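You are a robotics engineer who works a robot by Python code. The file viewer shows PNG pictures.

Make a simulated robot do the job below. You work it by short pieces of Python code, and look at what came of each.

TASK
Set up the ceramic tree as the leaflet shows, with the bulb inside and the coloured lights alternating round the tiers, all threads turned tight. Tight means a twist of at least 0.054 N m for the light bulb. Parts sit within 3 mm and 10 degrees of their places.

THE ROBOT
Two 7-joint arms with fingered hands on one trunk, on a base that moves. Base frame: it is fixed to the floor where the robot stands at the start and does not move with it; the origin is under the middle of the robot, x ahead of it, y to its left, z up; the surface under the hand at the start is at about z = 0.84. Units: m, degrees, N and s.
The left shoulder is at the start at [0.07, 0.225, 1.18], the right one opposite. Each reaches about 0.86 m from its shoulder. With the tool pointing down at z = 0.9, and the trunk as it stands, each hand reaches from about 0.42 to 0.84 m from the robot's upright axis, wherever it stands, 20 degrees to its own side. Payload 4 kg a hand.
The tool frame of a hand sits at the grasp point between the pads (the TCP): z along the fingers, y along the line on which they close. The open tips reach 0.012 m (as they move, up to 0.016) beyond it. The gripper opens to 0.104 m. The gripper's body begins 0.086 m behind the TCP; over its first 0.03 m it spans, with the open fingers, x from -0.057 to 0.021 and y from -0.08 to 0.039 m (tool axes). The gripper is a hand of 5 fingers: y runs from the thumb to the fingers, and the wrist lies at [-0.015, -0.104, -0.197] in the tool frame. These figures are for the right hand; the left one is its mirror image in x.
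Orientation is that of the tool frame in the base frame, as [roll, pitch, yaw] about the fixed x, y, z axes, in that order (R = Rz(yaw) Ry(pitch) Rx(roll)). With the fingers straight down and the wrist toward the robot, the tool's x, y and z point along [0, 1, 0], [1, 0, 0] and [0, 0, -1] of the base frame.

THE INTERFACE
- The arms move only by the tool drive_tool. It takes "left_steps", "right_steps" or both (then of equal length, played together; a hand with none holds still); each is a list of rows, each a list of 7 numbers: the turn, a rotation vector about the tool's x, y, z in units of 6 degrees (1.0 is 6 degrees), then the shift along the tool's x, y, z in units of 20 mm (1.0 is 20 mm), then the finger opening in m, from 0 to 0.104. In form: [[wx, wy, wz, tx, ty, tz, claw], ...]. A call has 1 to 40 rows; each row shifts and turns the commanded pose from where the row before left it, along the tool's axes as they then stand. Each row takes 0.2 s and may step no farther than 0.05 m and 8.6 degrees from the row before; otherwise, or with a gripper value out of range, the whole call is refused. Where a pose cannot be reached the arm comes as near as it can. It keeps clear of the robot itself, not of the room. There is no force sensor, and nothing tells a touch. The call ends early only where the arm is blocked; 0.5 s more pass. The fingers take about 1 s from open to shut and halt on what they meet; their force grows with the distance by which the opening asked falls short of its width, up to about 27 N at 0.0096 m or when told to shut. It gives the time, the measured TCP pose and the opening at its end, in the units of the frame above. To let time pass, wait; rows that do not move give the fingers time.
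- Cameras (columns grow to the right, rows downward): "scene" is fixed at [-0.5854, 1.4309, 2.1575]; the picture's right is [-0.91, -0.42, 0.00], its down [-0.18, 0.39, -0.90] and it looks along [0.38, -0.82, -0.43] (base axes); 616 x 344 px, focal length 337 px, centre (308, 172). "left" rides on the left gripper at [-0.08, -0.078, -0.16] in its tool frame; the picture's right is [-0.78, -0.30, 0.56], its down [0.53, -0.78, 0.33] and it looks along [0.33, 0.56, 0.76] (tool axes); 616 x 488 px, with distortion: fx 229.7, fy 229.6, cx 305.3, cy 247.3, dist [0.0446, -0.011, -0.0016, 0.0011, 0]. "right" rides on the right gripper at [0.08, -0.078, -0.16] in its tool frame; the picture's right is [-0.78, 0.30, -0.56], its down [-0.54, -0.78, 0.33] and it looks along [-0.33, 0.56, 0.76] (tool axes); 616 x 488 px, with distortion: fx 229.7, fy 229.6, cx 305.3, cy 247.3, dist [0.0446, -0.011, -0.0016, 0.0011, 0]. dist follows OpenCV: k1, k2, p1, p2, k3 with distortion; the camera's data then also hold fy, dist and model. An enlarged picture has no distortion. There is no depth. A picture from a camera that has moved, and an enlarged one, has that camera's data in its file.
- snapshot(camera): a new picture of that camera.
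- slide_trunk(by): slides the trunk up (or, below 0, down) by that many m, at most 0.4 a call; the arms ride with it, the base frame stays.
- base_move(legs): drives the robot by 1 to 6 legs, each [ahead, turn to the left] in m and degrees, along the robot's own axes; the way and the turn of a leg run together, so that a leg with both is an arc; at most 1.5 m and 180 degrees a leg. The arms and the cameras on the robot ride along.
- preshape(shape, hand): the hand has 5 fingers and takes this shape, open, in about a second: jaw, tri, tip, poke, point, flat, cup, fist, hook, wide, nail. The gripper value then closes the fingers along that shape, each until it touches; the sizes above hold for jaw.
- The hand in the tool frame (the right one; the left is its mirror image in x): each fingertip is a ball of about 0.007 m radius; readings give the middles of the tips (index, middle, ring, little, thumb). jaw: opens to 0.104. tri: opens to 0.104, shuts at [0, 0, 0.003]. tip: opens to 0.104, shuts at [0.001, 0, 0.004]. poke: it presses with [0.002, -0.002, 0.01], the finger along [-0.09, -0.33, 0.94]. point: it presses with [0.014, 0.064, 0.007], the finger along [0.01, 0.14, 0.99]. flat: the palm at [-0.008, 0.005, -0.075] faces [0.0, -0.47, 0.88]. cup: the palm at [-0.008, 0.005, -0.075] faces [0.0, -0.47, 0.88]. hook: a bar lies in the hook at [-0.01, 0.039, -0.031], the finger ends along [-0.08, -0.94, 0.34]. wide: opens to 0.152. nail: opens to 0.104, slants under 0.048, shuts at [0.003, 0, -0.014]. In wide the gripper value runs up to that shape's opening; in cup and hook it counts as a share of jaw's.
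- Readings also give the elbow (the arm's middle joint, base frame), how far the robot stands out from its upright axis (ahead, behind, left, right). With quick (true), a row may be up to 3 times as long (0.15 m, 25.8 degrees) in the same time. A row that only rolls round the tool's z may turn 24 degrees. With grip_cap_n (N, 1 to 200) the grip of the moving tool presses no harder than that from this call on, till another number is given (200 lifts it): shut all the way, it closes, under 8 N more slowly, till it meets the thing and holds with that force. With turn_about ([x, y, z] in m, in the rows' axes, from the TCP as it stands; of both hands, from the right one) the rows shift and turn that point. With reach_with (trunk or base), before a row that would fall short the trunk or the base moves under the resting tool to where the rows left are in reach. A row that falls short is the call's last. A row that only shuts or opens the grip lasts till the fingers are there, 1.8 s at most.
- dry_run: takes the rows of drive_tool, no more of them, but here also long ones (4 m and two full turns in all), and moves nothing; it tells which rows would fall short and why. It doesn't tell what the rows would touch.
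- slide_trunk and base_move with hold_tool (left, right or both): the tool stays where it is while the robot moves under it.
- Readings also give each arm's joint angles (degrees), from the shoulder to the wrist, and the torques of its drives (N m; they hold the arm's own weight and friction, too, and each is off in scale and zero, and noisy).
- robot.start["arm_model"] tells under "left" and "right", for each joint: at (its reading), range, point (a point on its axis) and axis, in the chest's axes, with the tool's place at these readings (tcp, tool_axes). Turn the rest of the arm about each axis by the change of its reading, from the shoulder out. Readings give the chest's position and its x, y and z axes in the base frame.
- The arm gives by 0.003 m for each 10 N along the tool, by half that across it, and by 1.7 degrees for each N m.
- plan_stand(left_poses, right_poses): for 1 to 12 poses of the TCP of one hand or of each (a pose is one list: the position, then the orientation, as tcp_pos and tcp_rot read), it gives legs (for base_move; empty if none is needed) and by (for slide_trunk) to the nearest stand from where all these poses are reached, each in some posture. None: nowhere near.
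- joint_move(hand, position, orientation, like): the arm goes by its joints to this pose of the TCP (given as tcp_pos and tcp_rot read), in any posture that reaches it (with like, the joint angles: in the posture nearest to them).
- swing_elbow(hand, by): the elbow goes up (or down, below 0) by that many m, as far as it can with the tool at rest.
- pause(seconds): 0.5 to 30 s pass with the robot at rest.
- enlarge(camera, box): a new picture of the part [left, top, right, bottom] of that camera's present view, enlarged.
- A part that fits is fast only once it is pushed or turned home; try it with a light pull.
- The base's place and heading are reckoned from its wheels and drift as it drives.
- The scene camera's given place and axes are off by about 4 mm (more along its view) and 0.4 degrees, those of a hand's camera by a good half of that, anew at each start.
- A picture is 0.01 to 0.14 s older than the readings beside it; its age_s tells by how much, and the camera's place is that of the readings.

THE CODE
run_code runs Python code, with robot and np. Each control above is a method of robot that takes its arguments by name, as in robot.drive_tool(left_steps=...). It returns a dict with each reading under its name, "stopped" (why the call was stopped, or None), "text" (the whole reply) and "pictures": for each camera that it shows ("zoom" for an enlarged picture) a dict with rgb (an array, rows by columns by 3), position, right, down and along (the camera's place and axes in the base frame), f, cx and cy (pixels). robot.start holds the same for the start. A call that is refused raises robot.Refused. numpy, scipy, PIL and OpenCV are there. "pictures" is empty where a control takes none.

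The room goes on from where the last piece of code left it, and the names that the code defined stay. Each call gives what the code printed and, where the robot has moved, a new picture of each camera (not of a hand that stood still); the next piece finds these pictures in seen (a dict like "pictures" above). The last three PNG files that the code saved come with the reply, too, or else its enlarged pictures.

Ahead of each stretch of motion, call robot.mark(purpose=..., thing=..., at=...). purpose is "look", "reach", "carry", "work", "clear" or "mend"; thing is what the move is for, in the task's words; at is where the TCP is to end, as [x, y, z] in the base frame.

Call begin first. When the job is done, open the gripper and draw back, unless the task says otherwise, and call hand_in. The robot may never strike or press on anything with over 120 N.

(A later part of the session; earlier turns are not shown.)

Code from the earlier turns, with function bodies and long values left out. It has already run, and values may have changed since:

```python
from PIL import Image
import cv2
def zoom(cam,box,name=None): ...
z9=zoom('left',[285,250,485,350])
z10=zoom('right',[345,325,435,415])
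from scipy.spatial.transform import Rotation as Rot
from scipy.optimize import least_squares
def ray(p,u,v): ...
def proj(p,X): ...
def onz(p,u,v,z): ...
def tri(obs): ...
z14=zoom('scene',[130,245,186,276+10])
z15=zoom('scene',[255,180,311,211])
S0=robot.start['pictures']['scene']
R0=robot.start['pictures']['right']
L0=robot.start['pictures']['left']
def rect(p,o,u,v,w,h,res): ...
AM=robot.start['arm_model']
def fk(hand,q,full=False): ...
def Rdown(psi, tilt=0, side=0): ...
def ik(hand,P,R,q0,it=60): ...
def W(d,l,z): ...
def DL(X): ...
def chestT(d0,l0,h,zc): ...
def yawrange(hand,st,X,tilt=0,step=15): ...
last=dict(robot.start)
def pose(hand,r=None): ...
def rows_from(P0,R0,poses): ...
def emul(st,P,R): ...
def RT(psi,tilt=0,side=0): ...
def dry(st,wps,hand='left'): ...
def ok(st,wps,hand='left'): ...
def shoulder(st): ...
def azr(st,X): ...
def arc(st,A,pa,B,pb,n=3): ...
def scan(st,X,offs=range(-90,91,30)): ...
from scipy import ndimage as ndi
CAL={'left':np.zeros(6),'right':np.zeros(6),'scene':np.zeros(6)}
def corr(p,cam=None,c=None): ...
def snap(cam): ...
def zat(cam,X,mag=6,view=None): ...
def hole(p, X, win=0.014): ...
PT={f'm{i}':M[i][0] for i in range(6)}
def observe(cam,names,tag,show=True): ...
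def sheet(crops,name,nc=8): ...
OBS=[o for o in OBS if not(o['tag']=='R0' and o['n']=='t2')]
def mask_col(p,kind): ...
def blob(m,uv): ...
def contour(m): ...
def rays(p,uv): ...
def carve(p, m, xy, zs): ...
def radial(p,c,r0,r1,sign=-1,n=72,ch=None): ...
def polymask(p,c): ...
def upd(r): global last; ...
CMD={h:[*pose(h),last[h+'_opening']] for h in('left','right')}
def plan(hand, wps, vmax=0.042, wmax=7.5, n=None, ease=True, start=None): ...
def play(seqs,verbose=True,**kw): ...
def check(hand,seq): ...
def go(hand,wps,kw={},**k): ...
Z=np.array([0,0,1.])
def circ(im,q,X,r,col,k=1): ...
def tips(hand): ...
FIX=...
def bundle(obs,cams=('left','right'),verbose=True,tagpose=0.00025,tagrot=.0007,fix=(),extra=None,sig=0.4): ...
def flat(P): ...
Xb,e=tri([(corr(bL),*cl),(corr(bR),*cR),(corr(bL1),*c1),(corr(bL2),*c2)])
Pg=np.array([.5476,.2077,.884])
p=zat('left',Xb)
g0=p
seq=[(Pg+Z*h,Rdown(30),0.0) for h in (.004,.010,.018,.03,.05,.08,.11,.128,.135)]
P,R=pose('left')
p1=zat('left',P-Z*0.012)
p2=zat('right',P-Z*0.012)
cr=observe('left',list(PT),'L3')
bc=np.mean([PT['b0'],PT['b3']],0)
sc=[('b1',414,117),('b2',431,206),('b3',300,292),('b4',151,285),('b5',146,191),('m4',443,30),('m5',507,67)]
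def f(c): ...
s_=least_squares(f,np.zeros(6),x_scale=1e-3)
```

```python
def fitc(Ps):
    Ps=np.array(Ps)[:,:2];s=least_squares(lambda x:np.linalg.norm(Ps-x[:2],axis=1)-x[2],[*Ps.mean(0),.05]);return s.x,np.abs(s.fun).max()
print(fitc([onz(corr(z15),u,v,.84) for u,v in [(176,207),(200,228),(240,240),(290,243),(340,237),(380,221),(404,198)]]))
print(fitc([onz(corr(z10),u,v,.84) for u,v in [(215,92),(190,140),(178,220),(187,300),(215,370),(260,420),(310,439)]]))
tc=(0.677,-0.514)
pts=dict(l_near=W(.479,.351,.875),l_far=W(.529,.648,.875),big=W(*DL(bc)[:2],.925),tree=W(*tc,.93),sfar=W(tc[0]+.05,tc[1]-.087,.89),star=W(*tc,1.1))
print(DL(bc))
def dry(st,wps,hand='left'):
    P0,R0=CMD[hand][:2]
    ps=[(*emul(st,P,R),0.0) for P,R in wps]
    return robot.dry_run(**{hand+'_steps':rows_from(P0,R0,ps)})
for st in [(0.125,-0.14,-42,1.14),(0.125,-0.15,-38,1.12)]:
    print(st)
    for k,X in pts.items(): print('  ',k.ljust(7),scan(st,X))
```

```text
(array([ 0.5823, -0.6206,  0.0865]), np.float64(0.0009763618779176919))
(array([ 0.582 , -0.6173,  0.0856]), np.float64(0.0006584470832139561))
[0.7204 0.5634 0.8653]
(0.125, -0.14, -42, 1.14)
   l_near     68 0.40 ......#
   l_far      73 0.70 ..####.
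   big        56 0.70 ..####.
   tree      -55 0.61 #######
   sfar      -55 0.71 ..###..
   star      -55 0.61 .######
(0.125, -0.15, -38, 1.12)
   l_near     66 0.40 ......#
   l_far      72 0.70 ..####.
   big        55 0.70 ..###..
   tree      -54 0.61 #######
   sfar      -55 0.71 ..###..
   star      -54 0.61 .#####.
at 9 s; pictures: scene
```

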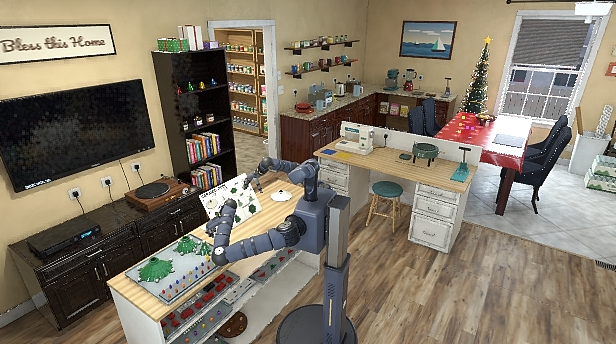

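```python
pts2={k:pts[k] for k in('l_near','l_far','big','sfar')}
for st in [(0.125,-0.14,-38,1.18),(0.125,-0.14,-38,1.23),(0.125,-0.15,-33,1.18),(0.125,-0.14,-45,1.23)]:
    print(st)
    for k,X in pts2.items(): print('  ',k.ljust(7),scan(st,X,offs=range(-60,61,20)))
```

```text
(0.125, -0.14, -38, 1.18)
   l_near     66 0.39 ...####
   l_far      72 0.69 .######
   big        55 0.70 .######
   sfar      -56 0.72 ..####.
(0.125, -0.14, -38, 1.23)
   l_near     66 0.39 #######
   l_far      72 0.69 .######
   big        55 0.70 .#####.
   sfar      -56 0.72 ...##..
(0.125, -0.15, -33, 1.18)
   l_near     64 0.39 ..#####
   l_far      71 0.68 .######
   big        54 0.70 .######
   sfar      -55 0.73 ...##..
(0.125, -0.14, -45, 1.23)
   l_near     69 0.41 #.#####
   l_far      74 0.71 ..####.
   big        57 0.71 ..####.
   sfar      -55 0.69 ..####.
at 9 s; pictures: scene
```

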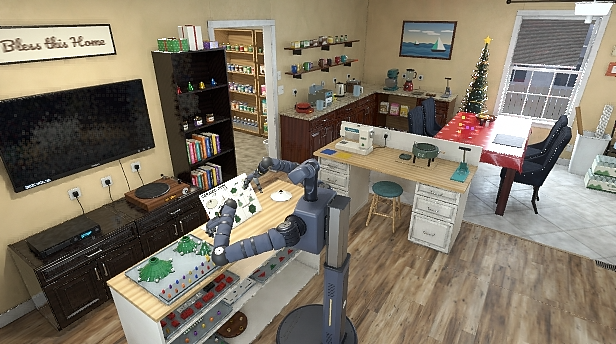

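```python
z9['cam']='left';L0['cam']='left';R0['cam']='right';S0['cam']='scene'
for uv in [(200,440),(400,405),(600,358)]: print('floor line',DL(onz(corr(z9),*uv,0)))
for uv in [(230,393),(400,345),(600,297)]: print('top edge',DL(onz(corr(z9),*uv,0.84)))
for uv in [(0,260),(200,388),(360,487)]: print('R floor',DL(onz(corr(R0),*uv,0.0)),DL(onz(corr(R0),*uv,0.84)))
print(fitc([onz(corr(R0),u,v,.2) for u,v in [(0,398),(50,387),(100,395),(130,430),(132,480)]]+[onz(corr(L0),u,v,.2) for u,v in [(615,380),(570,398),(552,440),(560,485)]]))
print(fitc([onz(corr(R0),u,v,.25) for u,v in [(0,398),(50,387),(100,395),(130,430),(132,480)]]+[onz(corr(L0),u,v,.25) for u,v in [(615,380),(570,398),(552,440),(560,485)]]))
tg=W(.122,-.155,0);x,y,h=last['robot x, y, heading'];dx=tg[:2]-[x,y];print(tg,np.degrees(np.arctan2(dx[1],dx[0])),np.linalg.norm(dx))
zz=zoom('scene',[130,230,380,344])
```

```text
floor line [0.4507 0.896  0.    ]
floor line [0.4404 0.5526 0.    ]
floor line [0.4467 0.2745 0.    ]
top edge [0.4414 0.4905 0.84  ]
top edge [0.4451 0.3831 0.84  ]
top edge [0.4448 0.282  0.84  ]
R floor [0.4372 0.6066 0.    ] [0.4239 0.2447 0.84  ]
R floor [ 0.4191 -0.3042  0.    ] [ 0.4173 -0.0897  0.84  ]
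R floor [ 0.432  -1.4234  0.    ] [ 0.422  -0.5007  0.84  ]
(array([-0.0014,  0.0059,  0.2757]), np.float64(0.00911833593101219))
(array([0.0079, 0.0095, 0.2728]), np.float64(0.013247337453731634))
[ 0.0947 -0.173   0.    ] -61.72076174235979 0.19702521558321334
at 9 s; pictures: 455_zoom.png
```

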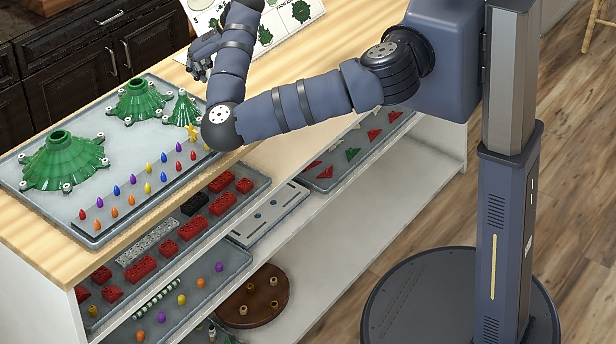

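```python
before=dict(last)
r=upd(robot.base_move(legs=[[0,-75.8],[0.199,28.4]]));print(r['text'])
```

```text
time: 14.2
left_tcp_pos: [0.6364, -0.4112, 1.0198]
left_tcp_rot: [-179.9, 0.1, 74.9]
left_opening: 0.0139
left_shape: tri
left_fingertips: [[-0.0075, 0.0139, 0.0043], [0.0092, 0.0138, 0.0029], [0.0249, -0.0044, -0.0665], [0.0374, -0.0062, -0.0712], [0.0, -0.0153, 0.0027]]
left_joint angles: [73.0, 42.0, -62.4, 113.5, 45.1, -110.0, 83.9]
left_joint torques: [12.6, 1.54, 7.14, -0.87, -0.74, 0.18, 0.11]
left_elbow: [0.6332, -0.0889, 1.1117]
right_tcp_pos: [0.3671, -0.603, 1.1624]
right_tcp_rot: [-179.8, 0.0, 44.8]
right_opening: 0.1037
right_shape: jaw
right_fingertips: [[0.0056, 0.0578, 0.0033], [-0.0106, 0.06, 0.0037], [-0.0277, 0.0588, 0.0], [-0.0429, 0.0576, -0.0186], [0.0008, -0.0592, 0.0018]]
right_joint angles: [94.6, 35.5, -60.6, 114.8, -110.7, 108.3, -110.9]
right_joint torques: [16.06, -2.36, 4.84, -1.08, -0.71, -0.17, -0.17]
right_elbow: [0.0608, -0.7007, 1.2145]
trunk travel left (down, up): [-0.676, 0.264]
robot x, y, heading: [0.0976, -0.1701, -45.2]
stands out: [0.594, 0.27, 0.508, 0.477]
chest position: [0.1029, -0.1701, 1.1809]
chest axes: [[0.7049, -0.7093, -0.0011], [0.7093, 0.7049, -0.0005], [0.0011, -0.0004, 1.0]]
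at 14 s; pictures: scene, right, left
```

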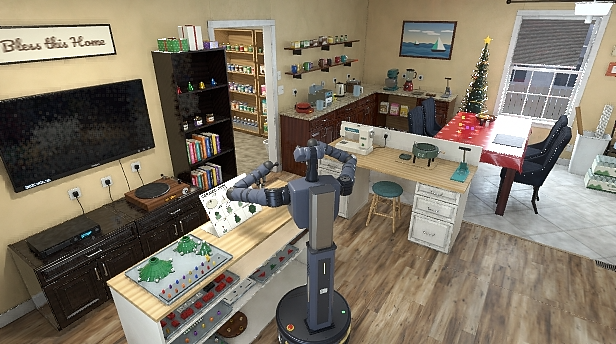

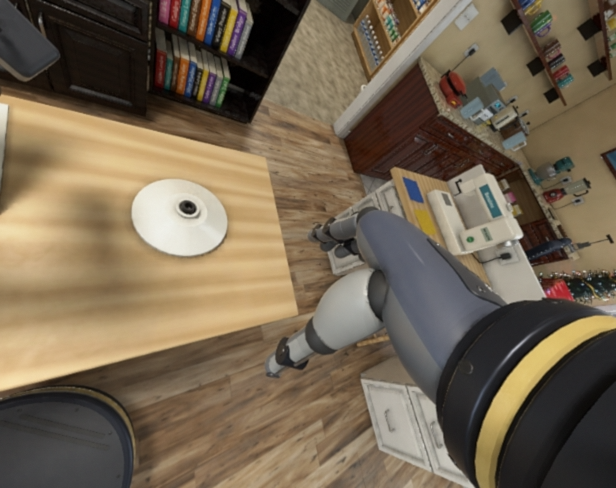

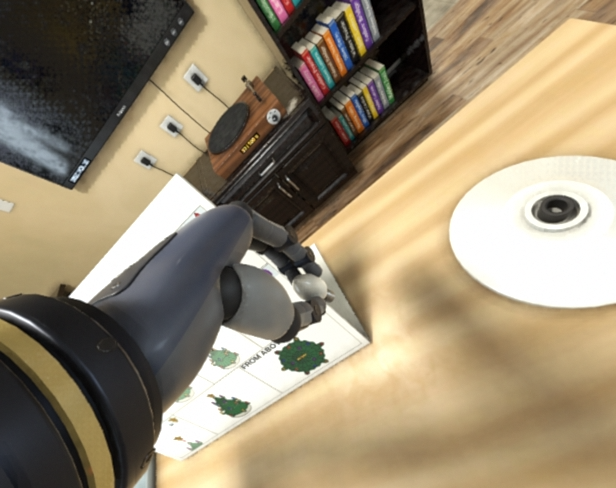

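```python
for h in('left','right'):
    # carry the commanded pose along with the base
    Pb,Rb=pose(h,before);Pa,Ra=pose(h);dR=Ra@Rb.T
    CMD[h]=[Pa+dR@(CMD[h][0]-Pb),dR@CMD[h][1],CMD[h][2]]
    print(CMD[h])
vR=snap('right');vL=snap('left')
Xs,e=tri([(corr(vR),188,206),(corr(vL),556,205)]);print(Xs,e)
sL=zat('left',Xs);sR=zat('right',Xs)
Image.fromarray(np.hstack([sL['rgb'],sR['rgb']])).save('sock.png')
q=zoom('scene',[200,170,262,205])
Image.fromarray(cv2.resize(q['rgb'],None,fx=2,fy=2,interpolation=cv2.INTER_CUBIC)).save('leaf.png')
q=zoom('left',[265,325,335,385]);Image.fromarray(q['rgb']).save('leaf2.png')
```

```text
[array([ 0.6367, -0.413 ,  1.0186]), array([[ 0.2622,  0.965 ,  0.    ],
       [ 0.965 , -0.2622, -0.    ],
       [ 0.    ,  0.    , -1.    ]]), 0.0]
[array([ 0.3669, -0.6031,  1.1622]), array([[ 0.7096,  0.7046, -0.0025],
       [ 0.7046, -0.7096,  0.0025],
       [ 0.    , -0.0035, -1.    ]]), 0.1036]
[ 0.5853 -0.6087  0.9004] [0.0009, 0.0009]
at 14 s; pictures: sock.png, leaf.png, leaf2.png
```

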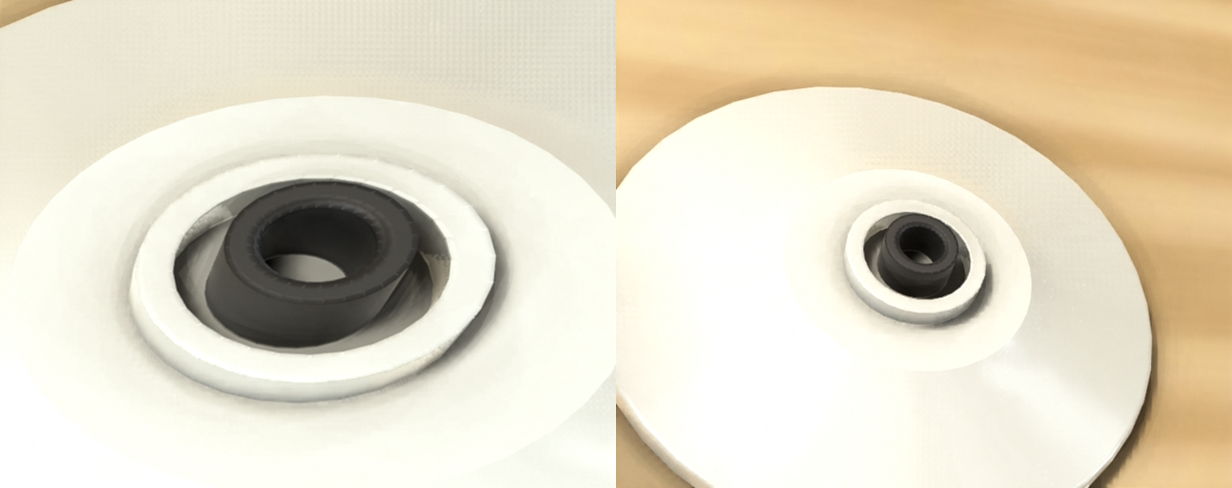

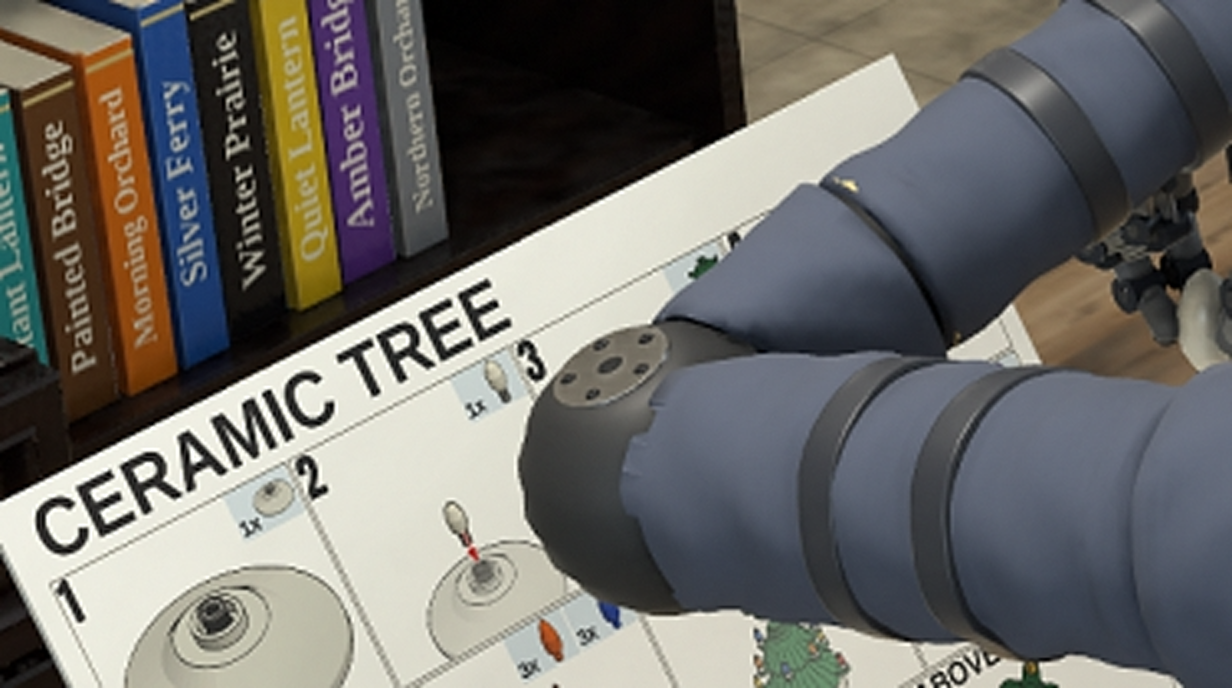

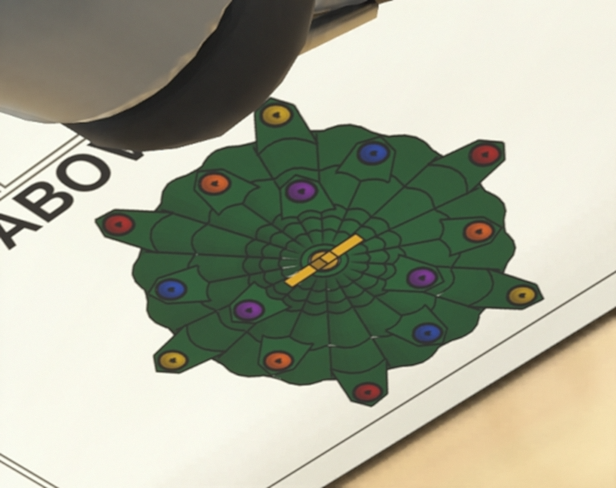

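```python
def cpts(c,r,n=60,a0=0,a1=360):
    a=np.radians(np.linspace(a0,a1,n,endpoint=False));return np.c_[c[0]+r*np.cos(a),c[1]+r*np.sin(a),np.full(n,c[2])]
def drawc(im,q,c,r,col=(255,0,0),k=1):
    uv=(proj(q,cpts(c,r))+.5)*k-.5;cv2.polylines(im,[np.round(uv*16).astype(np.int32)],True,col,1,cv2.LINE_AA,4)
def edges(p,q,c,r,w,sign=0,n=60,a0=0,a1=360,ch=None):
    g=cv2.GaussianBlur(p['rgb'].astype(np.float32).mean(2) if ch is None else ch.astype(np.float32),(0,0),0.8)
    A=proj(q,cpts(c,r,n,a0,a1));Tn=proj(q,cpts(c,r,n,a0+1,a1+1))-A;N=np.c_[Tn[:,1],-Tn[:,0]];N/=np.linalg.norm(N,axis=1)[:,None]
    N*=np.sign(((A-proj(q,c))*N).sum(1))[:,None]
    ts=np.arange(-w,w+.01,.25);out=[]
    for a,nn in zip(A,N):
        xy=a+ts[:,None]*nn
        if xy.min()<1 or xy[:,0].max()>g.shape[1]-2 or xy[:,1].max()>g.shape[0]-2: continue
        v=np.gradient(ndi.map_coordinates(g,xy.T[::-1],order=1));v=np.abs(v) if sign==0 else v*sign
        i=np.argmax(v)
        if 0<i<len(v)-1 and v[i]>0.4: out.append(xy[i])
    return np.array(out)
def cres(q,uv,c,r):
    o,d=rays(q,uv);X=o+d*((c[2]-o[2])/d[:,2])[:,None];return np.linalg.norm(X[:,:2]-c[:2],axis=1)-r
def fitcircle(views,c,r,w=(10,5,3),sign=0,fixr=False,fixz=False,arcs=None):
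    c=np.array(c,float)
    for ww in w:
        E=[edges(p,corr(p),c,r,ww,sign,**(dict(zip(('a0','a1'),arcs[i])) if arcs else {})) for i,p in enumerate(views)]
        f=lambda x:np.r_[np.concatenate([cres(corr(p),e,x[:3],x[3]) for p,e in zip(views,E) if len(e)]),(x[3]-r)*100*fixr,(x[2]-c[2])*100*fixz]
        s=least_squares(f,[*c,r],loss='cauchy',f_scale=.0002,x_scale=1e-3);c=s.x[:3];r=s.x[3]
    return c,r,round(float(np.median(np.abs(s.fun)))*1e3,3)
print(tri([(corr(sL),320,239),(corr(sR),303,242)]),tri([(corr(sL),314,267),(corr(sR),299,257)]))
cc0=tri([(corr(sL),314,265),(corr(sR),299,256)])[0]
ci=fitcircle([sL,sR],cc0,.0155,sign=1);print('collar in',ci)
co=fitcircle([sL,sR],ci[0],.020,sign=-1,w=(6,4,3));print('collar out',co)
so=tri([(corr(sL),320,239),(corr(sR),303,242)])[0]
ims=[]
for p in(sL,sR):
    im=p['rgb'].copy();q=corr(p)
    drawc(im,q,*ci[:2]);drawc(im,q,*co[:2],(0,0,255));drawc(im,q,so,.0105,(0,255,0));drawc(im,q,so,.006,(0,255,0));ims.append(im)
Image.fromarray(np.hstack(ims)).save('sock.png')
```

```text
(array([ 0.5843, -0.6077,  0.9046]), [0.0002, 0.0002]) (array([ 0.5833, -0.6076,  0.8967]), [0.0002, 0.0002])
collar in (array([ 0.5848, -0.6087,  0.8945]), np.float64(0.015202501659904274), 0.077)
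collar out (array([ 0.5847, -0.6087,  0.8943]), np.float64(0.019667136578734236), 0.076)
at 14 s; pictures: sock.png
```

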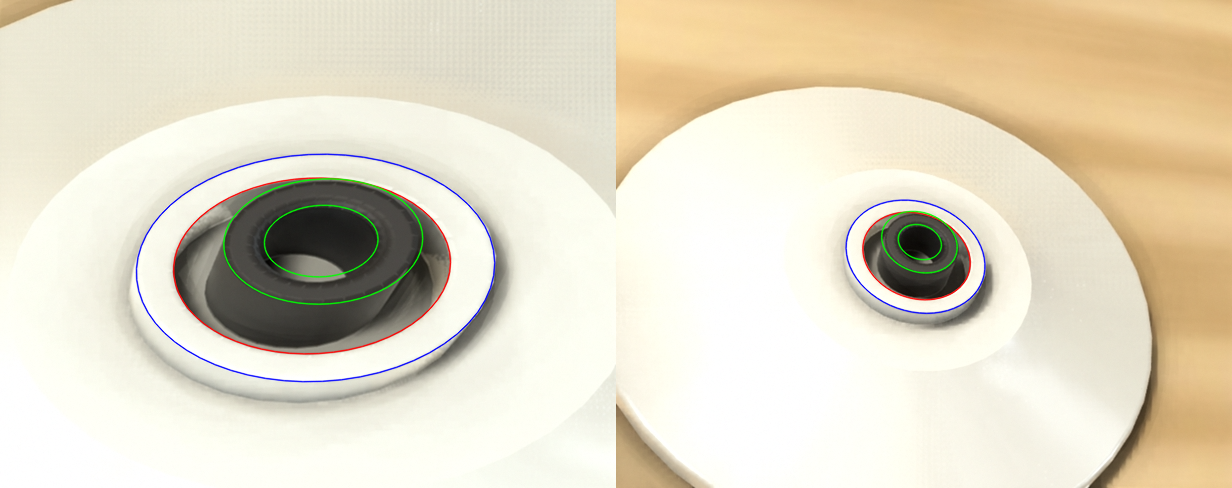

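```python
C0=np.array([.5848,-.6087,0])
def tcheck(hand,wps,start=None):
    r=robot.dry_run(**{hand+'_steps':rows_from(CMD[hand][0],CMD[hand][1],[(P,R,0.0 if hand=='left' else .1) for P,R in wps])})
    return r['text'].split('\n')[0]
for p0 in (25,40,55,70):
    wp=[(C0+Z*.96,Rdown(p0))]+[(C0+Z*.935,Rdown(a)) for a in range(p0,-230,-20)]
    print(p0,[a for a in range(p0,-230,-20)],tcheck('left',wp))
def camof(hand,P,R):
    sx=1 if hand=='right' else -1
    v=snapc[hand];P0,R0=snapc[hand+'P']
    q=dict(v);dR=R@R0.T
    q['position']=P+dR@(v['position']-P0)
    for k in('right','down','along'): q[k]=dR@v[k]
    return q
snapc={'left':corr(vL),'right':corr(vR),'leftP':pose('left'),'rightP':pose('right')}
for az,dist,psi,tilt,zc in [(213,.38,10,0,1.10),(213,.38,10,15,1.10),(215,.38,20,15,1.10),(210,.38,15,20,1.08)]:
    R=Rdown(psi,tilt);cam=C0+[dist*np.cos(np.radians(az)),dist*np.sin(np.radians(az)),zc];P=cam-R@np.array([.08,-.078,-.16])
    q=camof('right',P,R)
    print(az,psi,tilt,P,np.linalg.norm((P-C0)[:2]),tcheck('right',[(P,R)]));print(proj(q,[C0+Z*.87,C0+Z*1.12,C0+[.06,-.08,.88],C0+[-.06,.08,.88],C0+[-.08,-.06,.88]]).round().tolist())
```

```text
25 [25, 5, -15, -35, -55, -75, -95, -115, -135, -155, -175, -195, -215] left hand would fall short: row 12, 13, 14 (row 12: joint 4 at its end (1 is at the shoulder); short by 0.001 m and 18.0 degrees; no clear posture reaches the last pose from here; it does with the base 0.2 m ahead and 0.0 to the left; with reach_with the robot looks for a place from which the rows are in reach)
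40 [40, 20, 0, -20, -40, -60, -80, -100, -120, -140, -160, -180, -200, -220] left hand would fall short: row 12, 13, 14, 15 (row 12: the arm is stretched; short by 0.001 m and 3.0 degrees; no clear posture reaches the last pose from here; it does with the base 0.2 m ahead and 0.0 to the left; with reach_with the robot looks for a place from which the rows are in reach)
55 [55, 35, 15, -5, -25, -45, -65, -85, -105, -125, -145, -165, -185, -205, -225] left hand would fall short: row 1, 2, 3, 13, 14, 15, 16 (row 1: the arm is stretched; short by 0.011 m and 3.0 degrees; no clear posture reaches the last pose from here; it does with the base 0.2 m ahead and 0.0 to the left; with reach_with the robot looks for a place from which the rows are in reach)
70 [70, 50, 30, 10, -10, -30, -50, -70, -90, -110, -130, -150, -170, -190, -210] left hand would fall short: row 1, 2, 3, 14, 15, 16 (row 1: joint 6 at its end (1 is at the shoulder); short by 0.026 m and 11.0 degrees; no clear posture reaches the last pose from here; it does with the base 0.2 m ahead and 0.0 to the left; with reach_with the robot looks for a place from which the rows are in reach)
213 10 0 [ 0.3568 -0.8809  0.94  ] 0.35506749344242594 right hand would fall short: row 1 (row 1: joint 7 at its end (1 is at the shoulder); short by 0.145 m and 23.0 degrees; another posture of the arm reaches the last pose; with reach_with the robot looks for a place from which the rows are in reach)
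[[204.0, 49.0], [308.0, -230.0], [274.0, 82.0], [108.0, -17.0], [202.0, 97.0]]
213 10 15 [ 0.395  -0.8742  0.9656] 0.32635731838919724 right hand would fall short: row 1 (row 1: joint 7 at its end (1 is at the shoulder); short by 0.133 m and 22.0 degrees; another posture of the arm reaches the last pose; with reach_with the robot looks for a place from which the rows are in reach)
[[166.0, 120.0], [243.0, -137.0], [234.0, 147.0], [69.0, 66.0], [163.0, 159.0]]
215 20 15 [ 0.4106 -0.8619  0.9656] 0.3073410631268363 right hand would fall short: row 1 (row 1: joint 7 at its end (1 is at the shoulder); short by 0.149 m and 30.0 degrees; another posture of the arm reaches the last pose; with reach_with the robot looks for a place from which the rows are in reach)
[[204.0, 140.0], [294.0, -72.0], [262.0, 168.0], [129.0, 90.0], [193.0, 173.0]]
210 15 20 [ 0.4001 -0.8428  0.9563] 0.29823771005994537 right hand would fall short: row 1 (row 1: joint 7 at its end (1 is at the shoulder); short by 0.128 m and 26.0 degrees; another posture of the arm reaches the last pose; with reach_with the robot looks for a place from which the rows are in reach)
[[195.0, 150.0], [288.0, -55.0], [255.0, 175.0], [115.0, 102.0], [193.0, 184.0]]
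at 14 s; pictures: scene
```

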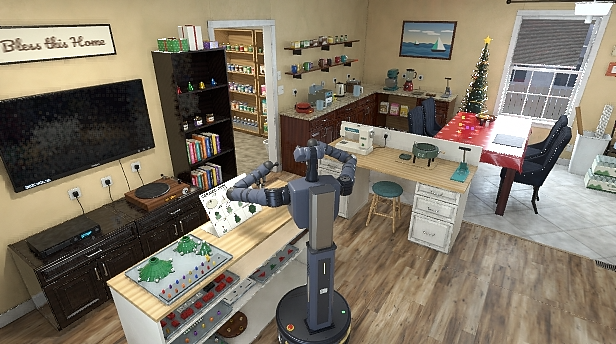

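```python
def chest():
    return np.array(last['chest axes']).T,np.array(last['chest position'])
def fkw(hand,q):
    Rc,c=chest();P,R,pt,ax=fk(hand,q,True);return Rc@P+c,Rc@R,pt@Rc.T+c
print(fkw('right',last['right_joint angles'])[0],pose('right')[0],fkw('left',last['left_joint angles'])[0],pose('left')[0])
tree=np.vstack([cpts(C0+Z*.87,.11,8),cpts(C0+Z*1.0,.06,4),[C0+Z*1.12]])
q0=np.array(last['right_joint angles']);rg=np.array(AM['right']['range'])
hp=np.array([[0,.07,0.01],[-.05,.065,-.01],[0,-.065,.01],[0,.07,-.06],[.08,-.078,-.16]])
def cost(q,az=214,dist=.40,zc=1.12):
    P,R,pt=fkw('right',q);cam=camof('right',P,R)
    tgt=C0+[dist*np.cos(np.radians(az)),dist*np.sin(np.radians(az)),zc]
    X=tree-cam['position'];zz=np.maximum(X@cam['along'],.05);u=305+230*(X@cam['right'])/zz;v=247+230*(X@cam['down'])/zz
    H=P+hp@R.T
    out=[*((cam['position']-tgt)/.02),*(np.maximum(0,50-u)/10),*(np.maximum(0,40-v)/10),*(np.maximum(0,v-440)/10),*(np.maximum(0,np.minimum(u-255,v-170))/10),*(np.maximum(0,u-560)/10),
         *(np.maximum(0,.30-np.linalg.norm((H-C0)[:,:2],axis=1))/.01),*(np.maximum(0,.93-H[:,2])/.01),*((q-q0)/80),*(np.maximum(0,np.abs(q-rg.mean(1))-(rg[:,1]-rg[:,0])/2+15)/3),max(0,35-q[3])/3]
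    return np.array(out)
rng=np.random.default_rng(0);sols=[]
for k in range(8):
    s=least_squares(cost,np.clip(q0+rng.normal(0,25,7)*(k>0),rg[:,0]+1,rg[:,1]-1),bounds=rg.T,x_scale=30,max_nfev=80);sols.append((s.cost,s.x))
for c,q in sorted(sols,key=lambda x:x[0])[:4]:
    P,R,pt=fkw('right',q);cam=camof('right',P,R)
    print(round(c,2),q.round(),P,Rot.from_matrix(R).as_euler('xyz',degrees=True).round(),'z',R[:,2],'cam',cam['position'],'elbow',pt[3],proj(cam,[C0+Z*.87,C0+Z*1.12]).round().tolist(),tcheck('right',[(P,R)]))
```

```text
[ 0.3687 -0.6039  1.1617] [ 0.3671 -0.603   1.1624] [ 0.6361 -0.4104  1.0184] [ 0.6364 -0.4112  1.0198]
0.84 [ 64.  69. -61.  96. -38.  82. -71.] [ 0.2811 -0.6439  1.0807] [-81.   7. -37.] z [0.6094 0.7787 0.1491] cam [ 0.2488 -0.8365  1.1215] elbow [-0.1313 -0.6804  1.1291] [[156.0, 122.0], [41.0, 268.0]] every row is in reach
0.84 [ 64.  69. -61.  96. -38.  82. -71.] [ 0.2811 -0.6439  1.0807] [-81.   7. -37.] z [0.6094 0.7787 0.1491] cam [ 0.2488 -0.8365  1.1215] elbow [-0.1313 -0.6804  1.1291] [[156.0, 122.0], [41.0, 268.0]] every row is in reach
0.84 [ 64.  69. -61.  96. -38.  82. -71.] [ 0.2811 -0.6439  1.0807] [-81.   7. -37.] z [0.6094 0.7787 0.1491] cam [ 0.2488 -0.8365  1.1215] elbow [-0.1313 -0.6804  1.1291] [[156.0, 122.0], [41.0, 268.0]] every row is in reach
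0.84 [ 64.  69. -61.  96. -38.  82. -71.] [ 0.2811 -0.6439  1.0807] [-81.   7. -37.] z [0.6094 0.7787 0.1491] cam [ 0.2488 -0.8365  1.1215] elbow [-0.1313 -0.6804  1.1291] [[156.0, 122.0], [41.0, 268.0]] every row is in reach
at 14 s; pictures: scene
```

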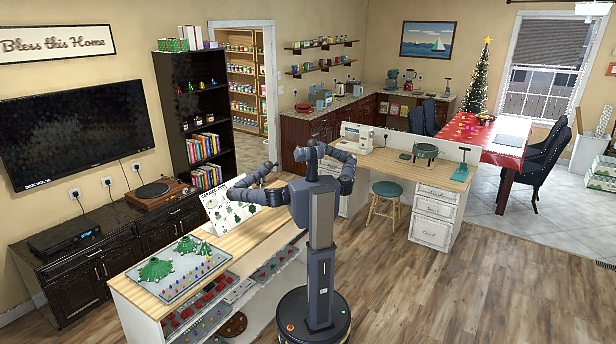

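```python
def cost(q,az=214,dist=.42,zc=1.13):
    P,R,pt=fkw('right',q);cam=camof('right',P,R)
    tgt=C0+[dist*np.cos(np.radians(az)),dist*np.sin(np.radians(az)),zc]
    X=tree-cam['position'];zz=np.maximum(X@cam['along'],.05);u=305+230*(X@cam['right'])/zz;v=247+230*(X@cam['down'])/zz
    H=P+hp@R.T;need=np.where(H[:,2]>1.0,.35,.30)
    out=[*((cam['position']-tgt)/.025),*(np.maximum(0,30-u)/10),*(np.maximum(0,25-v)/10),*(np.maximum(0,v-460)/10),*(np.maximum(0,np.minimum(u-255,v-185))/10),*(np.maximum(0,u-580)/10),
         *(np.maximum(0,need-np.linalg.norm((H-C0)[:,:2],axis=1))/.01),*(np.maximum(0,.92-H[:,2])/.01),*((q-q0)/120),*(np.maximum(0,np.abs(q-rg.mean(1))-(rg[:,1]-rg[:,0])/2+15)/3),max(0,35-q[3])/3]
    return np.array(out)
sols=[]
for k in range(24):
    s=least_squares(cost,np.clip(q0+rng.normal(0,1,7)*[25,25,40,20,70,70,70]*(k>0),rg[:,0]+1,rg[:,1]-1),bounds=rg.T,x_scale=30,max_nfev=60)
    if all(np.abs(s.x-x).max()>10 for _,x in sols): sols.append((s.cost,s.x))
sols.sort(key=lambda x:x[0])
for c,q in sols[:5]:
    P,R,pt=fkw('right',q);cam=camof('right',P,R)
    print(round(c,2),q.round(),P,Rot.from_matrix(R).as_euler('xyz',degrees=True).round(),'z',R[:,2],'cam',cam['position'],'elbow',pt[3],proj(cam,[C0+Z*.87,C0+Z*1.12]).round().tolist(),tcheck('right',[(P,R)])[:60])
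```

```text
0.29 [  52.   67.  -51.   89.  -46.   82. -111.] [ 0.2602 -0.6737  1.0298] [-88. -25. -23.] z [0.3802 0.9244 0.0287] cam [ 0.2368 -0.8442  1.1308] elbow [-0.1335 -0.6736  1.1021] [[215.0, 134.0], [20.0, 172.0]] every row is in reach
0.3 [  44.   63.  -39.   88.  -51.   86. -113.] [ 0.2577 -0.6761  1.0256] [-89. -28. -20.] z [0.3377 0.9411 0.0171] cam [ 0.2368 -0.8443  1.1307] elbow [-0.1247 -0.6692  1.0763] [[220.0, 130.0], [20.0, 153.0]] every row is in reach
0.3 [  61.   69.  -64.   89.  -42.   78. -114.] [ 0.2601 -0.6735  1.0299] [-88. -25. -23.] z [0.3813 0.924  0.0291] cam [ 0.2366 -0.844   1.1307] elbow [-0.1362 -0.6775  1.1243] [[215.0, 134.0], [20.0, 173.0]] every row is in reach
0.41 [  33.   43.  -13.   80.  -86.   63. -145.] [ 0.3525 -0.8011  0.9792] [-147.  -64.   10.] z [ 0.6522  0.6647 -0.3644] cam [ 0.2333 -0.8461  1.1327] elbow [-0.0595 -0.6411  0.9873] [[211.0, 307.0], [20.0, 256.0]] every row is in reach
0.76 [  79.   75.  -87.   96.  -39.   67. -113.] [ 0.2577 -0.6784  1.0233] [-92. -24. -29.] z [ 0.5034  0.8633 -0.0371] cam [ 0.2159 -0.8387  1.1343] elbow [-0.1596 -0.6713  1.1625] [[206.0, 167.0], [20.0, 216.0]] every row is in reach
at 14 s; pictures: scene
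```

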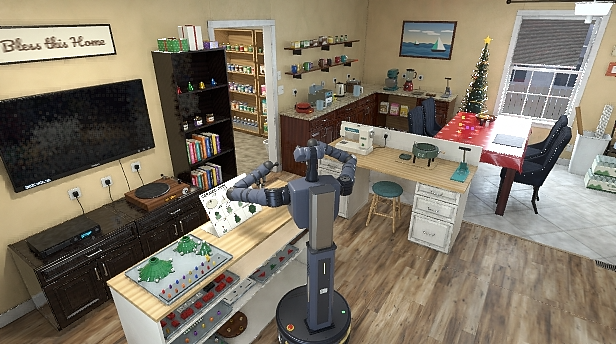

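```python
PR,RR,_=fkw('right',sols[3][1])
wl=[(C0+[.012,.05,.995],Rdown(18),0.0),(C0+Z*.958,Rdown(30),0.0)];wr=[(PR,RR,CMD['right'][2])]
n=max(len(plan('left',wl)),len(plan('right',wr)));sl=plan('left',wl,n=n);sr=plan('right',wr,n=n)
d_=robot.dry_run(left_steps=rows_from(*CMD['left'][:2],sl),right_steps=rows_from(*CMD['right'][:2],sr))['text'];print(n,d_.split('\n')[0])
if 'every row is in reach' in d_:
    robot.mark(purpose='carry',thing='light bulb',at=[0.585,-0.609,0.958])
    r=play({'left':sl,'right':sr})
    a=zat('left',C0+Z*.925);b=zat('right',C0+Z*.92)
    Image.fromarray(np.hstack([a['rgb'],b['rgb']])).save('g.png')
```

```text
11 every row is in reach
left t 16.9 P [ 0.5831 -0.6075  0.9601] err mm [-1.7  1.2  2.1] deg [ 0.  -0.2  0.4] open 0.0131 q [89.2, -7.9, -94.6, 41.9, 61.6, -107.2, 121.4]
right t 16.9 P [ 0.3531 -0.8043  0.9808] err mm [ 0.6 -3.2  1.6] deg [-0.  -0.1  0.2] open 0.1037 q [43.9, 55.9, -40.1, 78.8, -65.1, 48.2, -150.1]
at 17 s; pictures: scene, right, left, g.png
```

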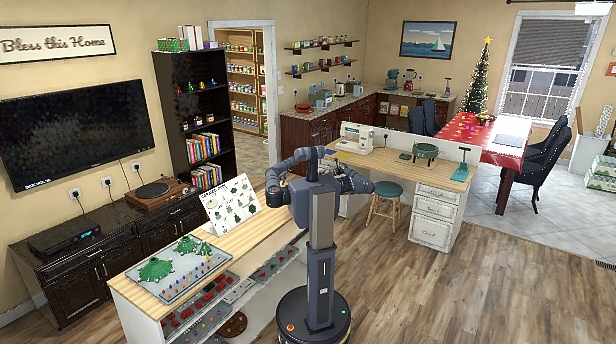

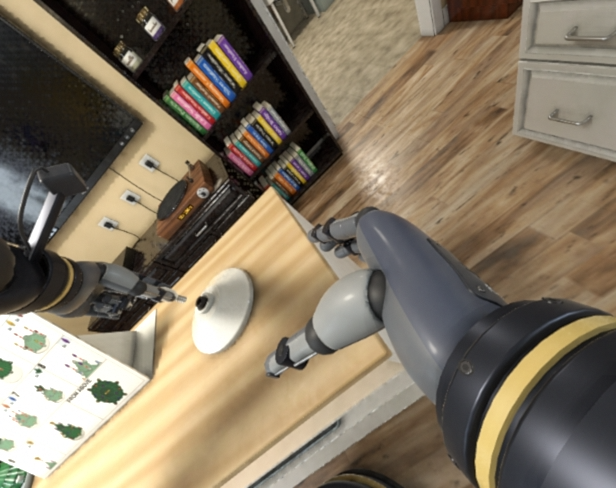

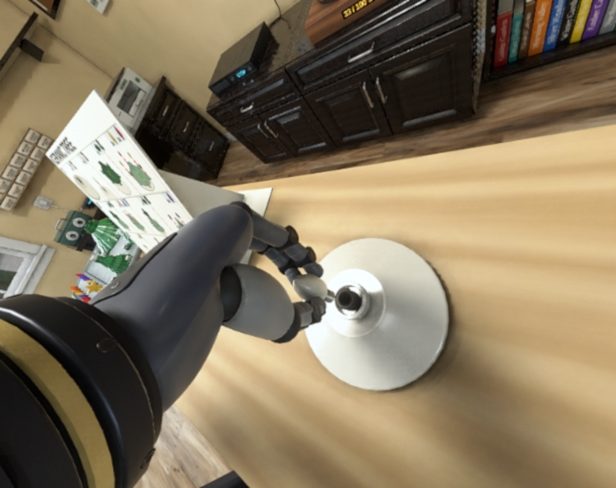

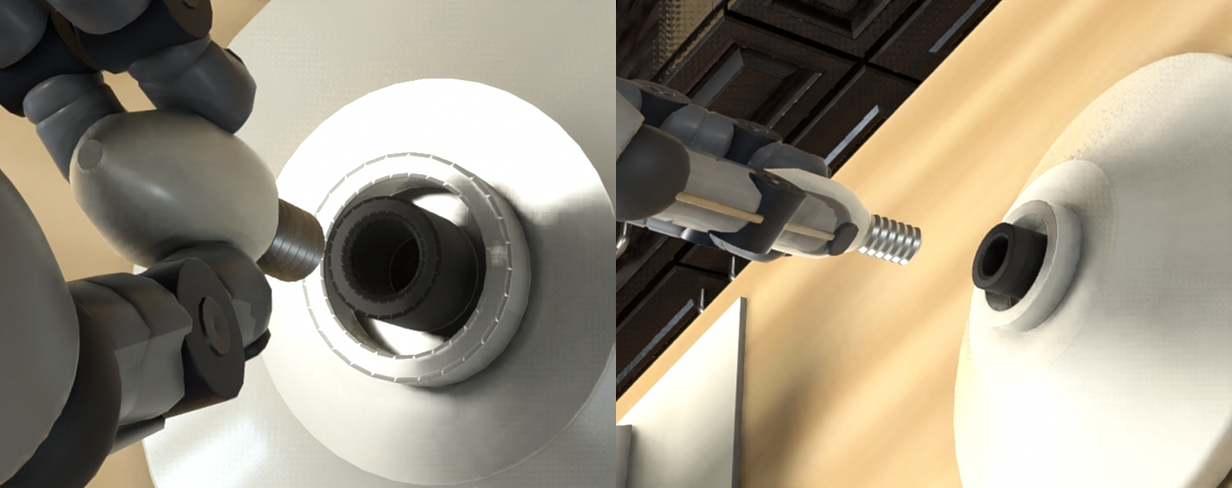

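```python
def axis_of(t): 
    a=np.array([t[0],t[1],1.]);return a/np.linalg.norm(a)
def body(prof,X,t,n=36):
    a=axis_of(t);e1=np.cross([0,1,0],a);e1/=np.linalg.norm(e1);e2=np.cross(a,e1);th=np.linspace(0,2*np.pi,n,endpoint=False)
    ring=np.outer(np.cos(th),e1)+np.outer(np.sin(th),e2)
    return np.vstack([X+a*s+r*ring for s,r in prof])
def hull(q,prof,X,t):
    uv=proj(q,body(prof,X,t));i=cv2.convexHull(uv.astype(np.float32),returnPoints=False)[:,0];return uv[i]
def hdist(H,pts):
    E=np.roll(H,-1,0)-H;L=np.linalg.norm(E,axis=1);k=L>1e-6;H=H[k];N=np.c_[E[k,1],-E[k,0]]/L[k,None]
    N*=np.sign(((H-H.mean(0))*N).sum(1))[:,None]
    return (pts@N.T-(H*N).sum(1)).max(1)
def show(views,shapes,name,k=1,crop=None,pts=None,cams=None):
    ims=[]
    for j,p in enumerate(views):
        q=cams[j] if cams else corr(p);im=cv2.resize(p['rgb'],None,fx=k,fy=k,interpolation=cv2.INTER_CUBIC)
        for sh in shapes:
            if len(sh)==2: drawc(im,q,sh[0],sh[1],(0,255,0),k)
            else: cv2.polylines(im,[np.round(((hull(q,*sh)+.5)*k-.5)*16).astype(np.int32)],True,(255,0,255),1,cv2.LINE_AA,4)
        if pts:
            for x,y in pts[j]: cv2.circle(im,(int(round((x+.5)*k-.5)),int(round((y+.5)*k-.5))),1,(0,255,255))
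        if crop is not None:
            c=(proj(q,crop[0])+.5)*k;im=cv2.getRectSubPix(im,(crop[1],crop[1]),(float(c[0]),float(c[1])))
        ims.append(im)
    Image.fromarray(np.hstack(ims)).save(name)
ci2=fitcircle([a,b],ci[0],ci[1],sign=1,w=(8,5,3));print(ci2)
show([a,b],[(ci[0],ci[1]),(C0+Z*.9035,.0103)],'g.png',k=3,crop=(C0+Z*.917,700))
print(proj(corr(a),C0+Z*.917),proj(corr(b),C0+Z*.917))
```

```text
(array([ 0.5858, -0.61  ,  0.8944]), np.float64(0.014565590763024388), 0.216)
[332.1511 254.5199] [313.4978 246.0726]
at 17 s; pictures: g.png
```

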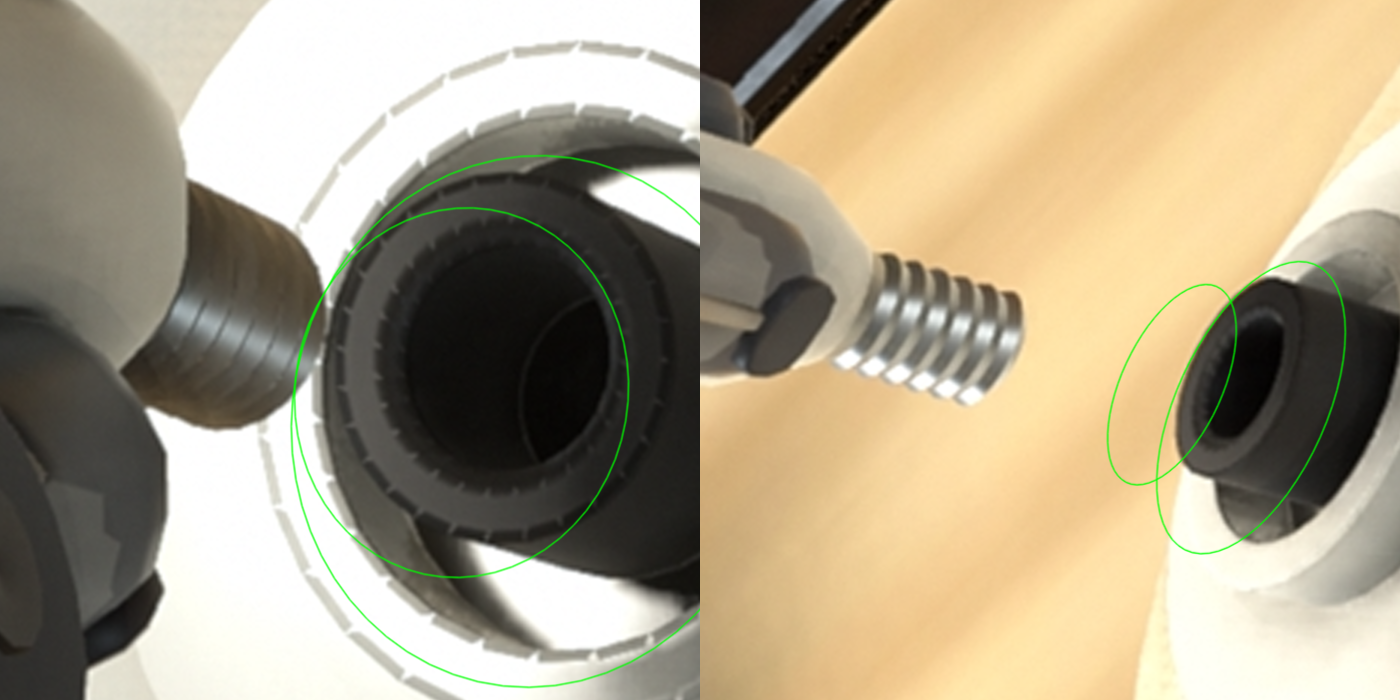

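```python
S_,e1=tri([(corr(a),382.5,256.5),(corr(b),376.2,255.2)]);E_,e2=tri([(corr(a),290.2,244.2),(corr(b),294.5,245.6)])
print(S_,e1,E_,e2,'offset',S_-E_)
P,R=pose('left');print('thread end in tool',R.T@(E_-P))
def addobs(n,p,uv,tag,s=0.4): OBS.append(dict(n=n,p={k:v for k,v in p.items() if k!='rgb'},uv=np.array(uv,float),tag=tag,s=s))
PT['sock']=S_.copy()
addobs('sock',sL,(320,240),'L4',1);addobs('sock',sR,(303,242),'R1',1);addobs('sock',a,(382.5,256.5),'L5',.7);addobs('sock',b,(376.2,255.2),'R2',.7)
# more fixed points near the base: table corners, leaflet
vR2=snap('right');vL2=snap('left')
for tz in(.0003,.001,.002):
    s=bundle(OBS,tagpose=tz,fix=FIX,extra=flat);print(PT['sock'],PT['m0'])
```

```text
[ 0.5882 -0.6084  0.8958] [0.0009, 0.0009] [ 0.5857 -0.605   0.9218] [0.0014, 0.0014] offset [ 0.0025 -0.0033 -0.0261]
thread end in tool [0.0009 0.0034 0.0383]
left mm [0.27 1.59 2.79] +- [0.59 0.49 0.76] deg [0.037 0.063 0.072] +- [0.079 0.066 0.081]
right mm [-1.51 -2.   -3.56] +- [0.78 0.73 0.97] deg [-0.182 -0.177 -0.019] +- [0.08  0.079 0.095]
cost 75.7 rms 0.31 bad [] fix [-0.4  0.4 -1.  -0.7 -1.6 -0.1]
   L0 [ 0.34  0.36 -0.53 -0.04  0.08  0.  ]
   L1 [-0.11 -0.99  0.27  0.09 -0.05  0.01]
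   L2 [ 0.51 -0.02 -0.35 -0.    0.01 -0.04]
   L3 [-0.18  0.24  0.37 -0.01  0.02  0.04]
   L4 [-0.4  -0.2   0.38  0.01 -0.05 -0.02]
   L5 [ 0.13  0.43 -0.11 -0.03  0.01  0.  ]
   R0 [-0.1  -0.21 -0.1   0.02 -0.02 -0.  ]
   R1 [ 0.2   0.03  0.11 -0.01  0.04  0.  ]
   R2 [-0.15  0.12 -0.1  -0.02 -0.03 -0.  ]
[ 0.5865 -0.6087  0.8979] [0.7234 0.2151 0.8627]
left mm [-0.19  1.42  1.87] +- [0.62 0.61 1.13] deg [ 0.068  0.062 -0.019] +- [0.086 0.074 0.095]
right mm [-1.16 -1.49 -3.33] +- [1.08 0.97 1.29] deg [-0.083 -0.149 -0.047] +- [0.09  0.083 0.103]
cost 35.4 rms 0.26 bad [] fix [ 0.   0.6 -0.6 -0.6 -1.3 -0.1]
   L0 [ 0.98  0.71 -0.62 -0.03  0.02 -0.01]
   L1 [-0.01 -1.12  0.37  0.07 -0.05  0.02]
   L2 [ 0.67 -0.18 -0.31 -0.02  0.01 -0.04]
   L3 [-0.05  0.4   0.59 -0.    0.03  0.02]
   L4 [-0.69  0.07  0.75 -0.   -0.01 -0.  ]
   L5 [ 0.8   0.66 -0.28 -0.    0.01 -0.  ]
   R0 [-0.09 -0.75 -0.86 -0.   -0.   -0.  ]
   R1 [ 0.42  0.09  0.23 -0.    0.01  0.  ]
   R2 [-0.74  0.15 -0.37 -0.   -0.01  0.  ]
[ 0.5866 -0.6091  0.8979] [0.7233 0.2149 0.864 ]
left mm [-0.52  1.19  1.1 ] +- [0.64 0.67 1.36] deg [ 0.07   0.066 -0.05 ] +- [0.089 0.077 0.101]
right mm [-0.84 -1.1  -2.08] +- [1.33 1.25 1.53] deg [-0.063 -0.133 -0.071] +- [0.095 0.085 0.107]
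cost 26.6 rms 0.26 bad [] fix [ 0.3  0.8 -0.4 -0.4 -1.1 -0.2]
   L0 [ 1.56  0.6  -0.25 -0.02  0.01 -0.01]
   L1 [ 0.22 -1.11  0.48  0.06 -0.04  0.02]
   L2 [ 0.87 -0.22 -0.27 -0.03  0.01 -0.04]
   L3 [ 0.21  0.47  0.77 -0.    0.03  0.02]
   L4 [-0.65  0.41  0.76 -0.   -0.    0.  ]
   L5 [ 1.53  0.99 -0.47 -0.    0.   -0.  ]
   R0 [-0.09 -1.35 -2.32 -0.   -0.   -0.  ]
   R1 [ 0.12 -0.12  0.04  0.    0.    0.  ]
   R2 [-1.21 -0.05 -0.54 -0.   -0.    0.  ]
[ 0.5864 -0.6096  0.8975] [0.723  0.2144 0.8651]
at 17 s; pictures: none, as the robot has not moved
```

```python
def plane_n(q,uv1,uv2):
    n=np.cross(ray(q,*uv1)[1],ray(q,*uv2)[1]);return n/np.linalg.norm(n)
qa,qb=corr(a),corr(b)
n1=plane_n(qa,(90,155),(290.2,244.2));n2=plane_n(qb,(294.5,245.6),(294.5-44,245.6-44*np.tan(np.radians(16.35))))
ax=np.cross(n1,n2);ax/=ax[2];print('axis up',ax,np.degrees(np.arctan(np.hypot(*ax[:2]))),'in tool',R.T@ax,np.degrees(np.arcsin(n1[2])),np.degrees(np.arcsin(n2[2])))
S_,e1=tri([(qa,382.5,256.5),(qb,376.2,255.2)]);E_,e2=tri([(qa,290.2,244.2),(qb,294.5,245.6)]);print(S_,E_,S_-E_,R.T@(E_-P))
# top of the bulb on the axis
o,d=ray(qa,90,155);A_=np.c_[d,-ax];t=np.linalg.lstsq(A_,E_-o,rcond=None)[0];print('length',t[1],R.T@(E_+ax*t[1]-P))
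for nm,p_,top,end in (('grip',g0,(219,207),None),('lift',p1,(186,178),None),('now',a,(90,155),None)):
    p_['cam']='left';q=corr(p_);d=ray(q,*top)[1];print(nm,np.array([q['right'],q['down'],q['along']])@d)
```

```text
axis up [0.0382 0.0101 1.    ] 2.2645038280503074 in tool [-0.0124  0.0416 -0.9998] 1.9070071354739024 -0.7426880831697054
[ 0.588  -0.6079  0.8953] [ 0.5855 -0.6045  0.9213] [ 0.0025 -0.0034 -0.026 ] [0.0014 0.0035 0.0388]
length 0.05702294632898425 [ 0.0007  0.0058 -0.0182]
grip [-0.0398  0.1564  0.9869]
lift [-0.0412  0.1511  0.9877]
now [-0.0402  0.1472  0.9883]
at 17 s; pictures: none, as the robot has not moved
```

```python
tp=tips('left');print(last['left_fingertips'])
ims=[]
for p_ in(a,b):
    q=corr(p_);im=cv2.resize(p_['rgb'],None,fx=2,fy=2,interpolation=cv2.INTER_CUBIC)
    for t in tp[[0,1,4]]: circ(im,q,t,.007,(0,255,0),2)
    circ(im,q,P+R@[0,0,.0035],.011,(255,0,0),2)
    ims.append(im[:800,:700])
Image.fromarray(np.hstack(ims)).save('tips.png')
for uv,zt in (((176,191),.0025),((90,155),-.021),((290.2,244.2),.037)):
    o,d=ray(qa,*uv);o=R.T@(o-P);d=R.T@d;print(o+d*(zt-o[2])/d[2])
```

```text
[[-0.0091, 0.0137, 0.0051], [0.0092, 0.0138, 0.0029], [0.0249, -0.0044, -0.0665], [0.0374, -0.0062, -0.0712], [0.0, -0.0153, 0.0027]]
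[0.0016 0.0047 0.0025]
[-0.0001  0.0036 -0.021 ]
[0.0025 0.0033 0.037 ]
at 17 s; pictures: tips.png
```

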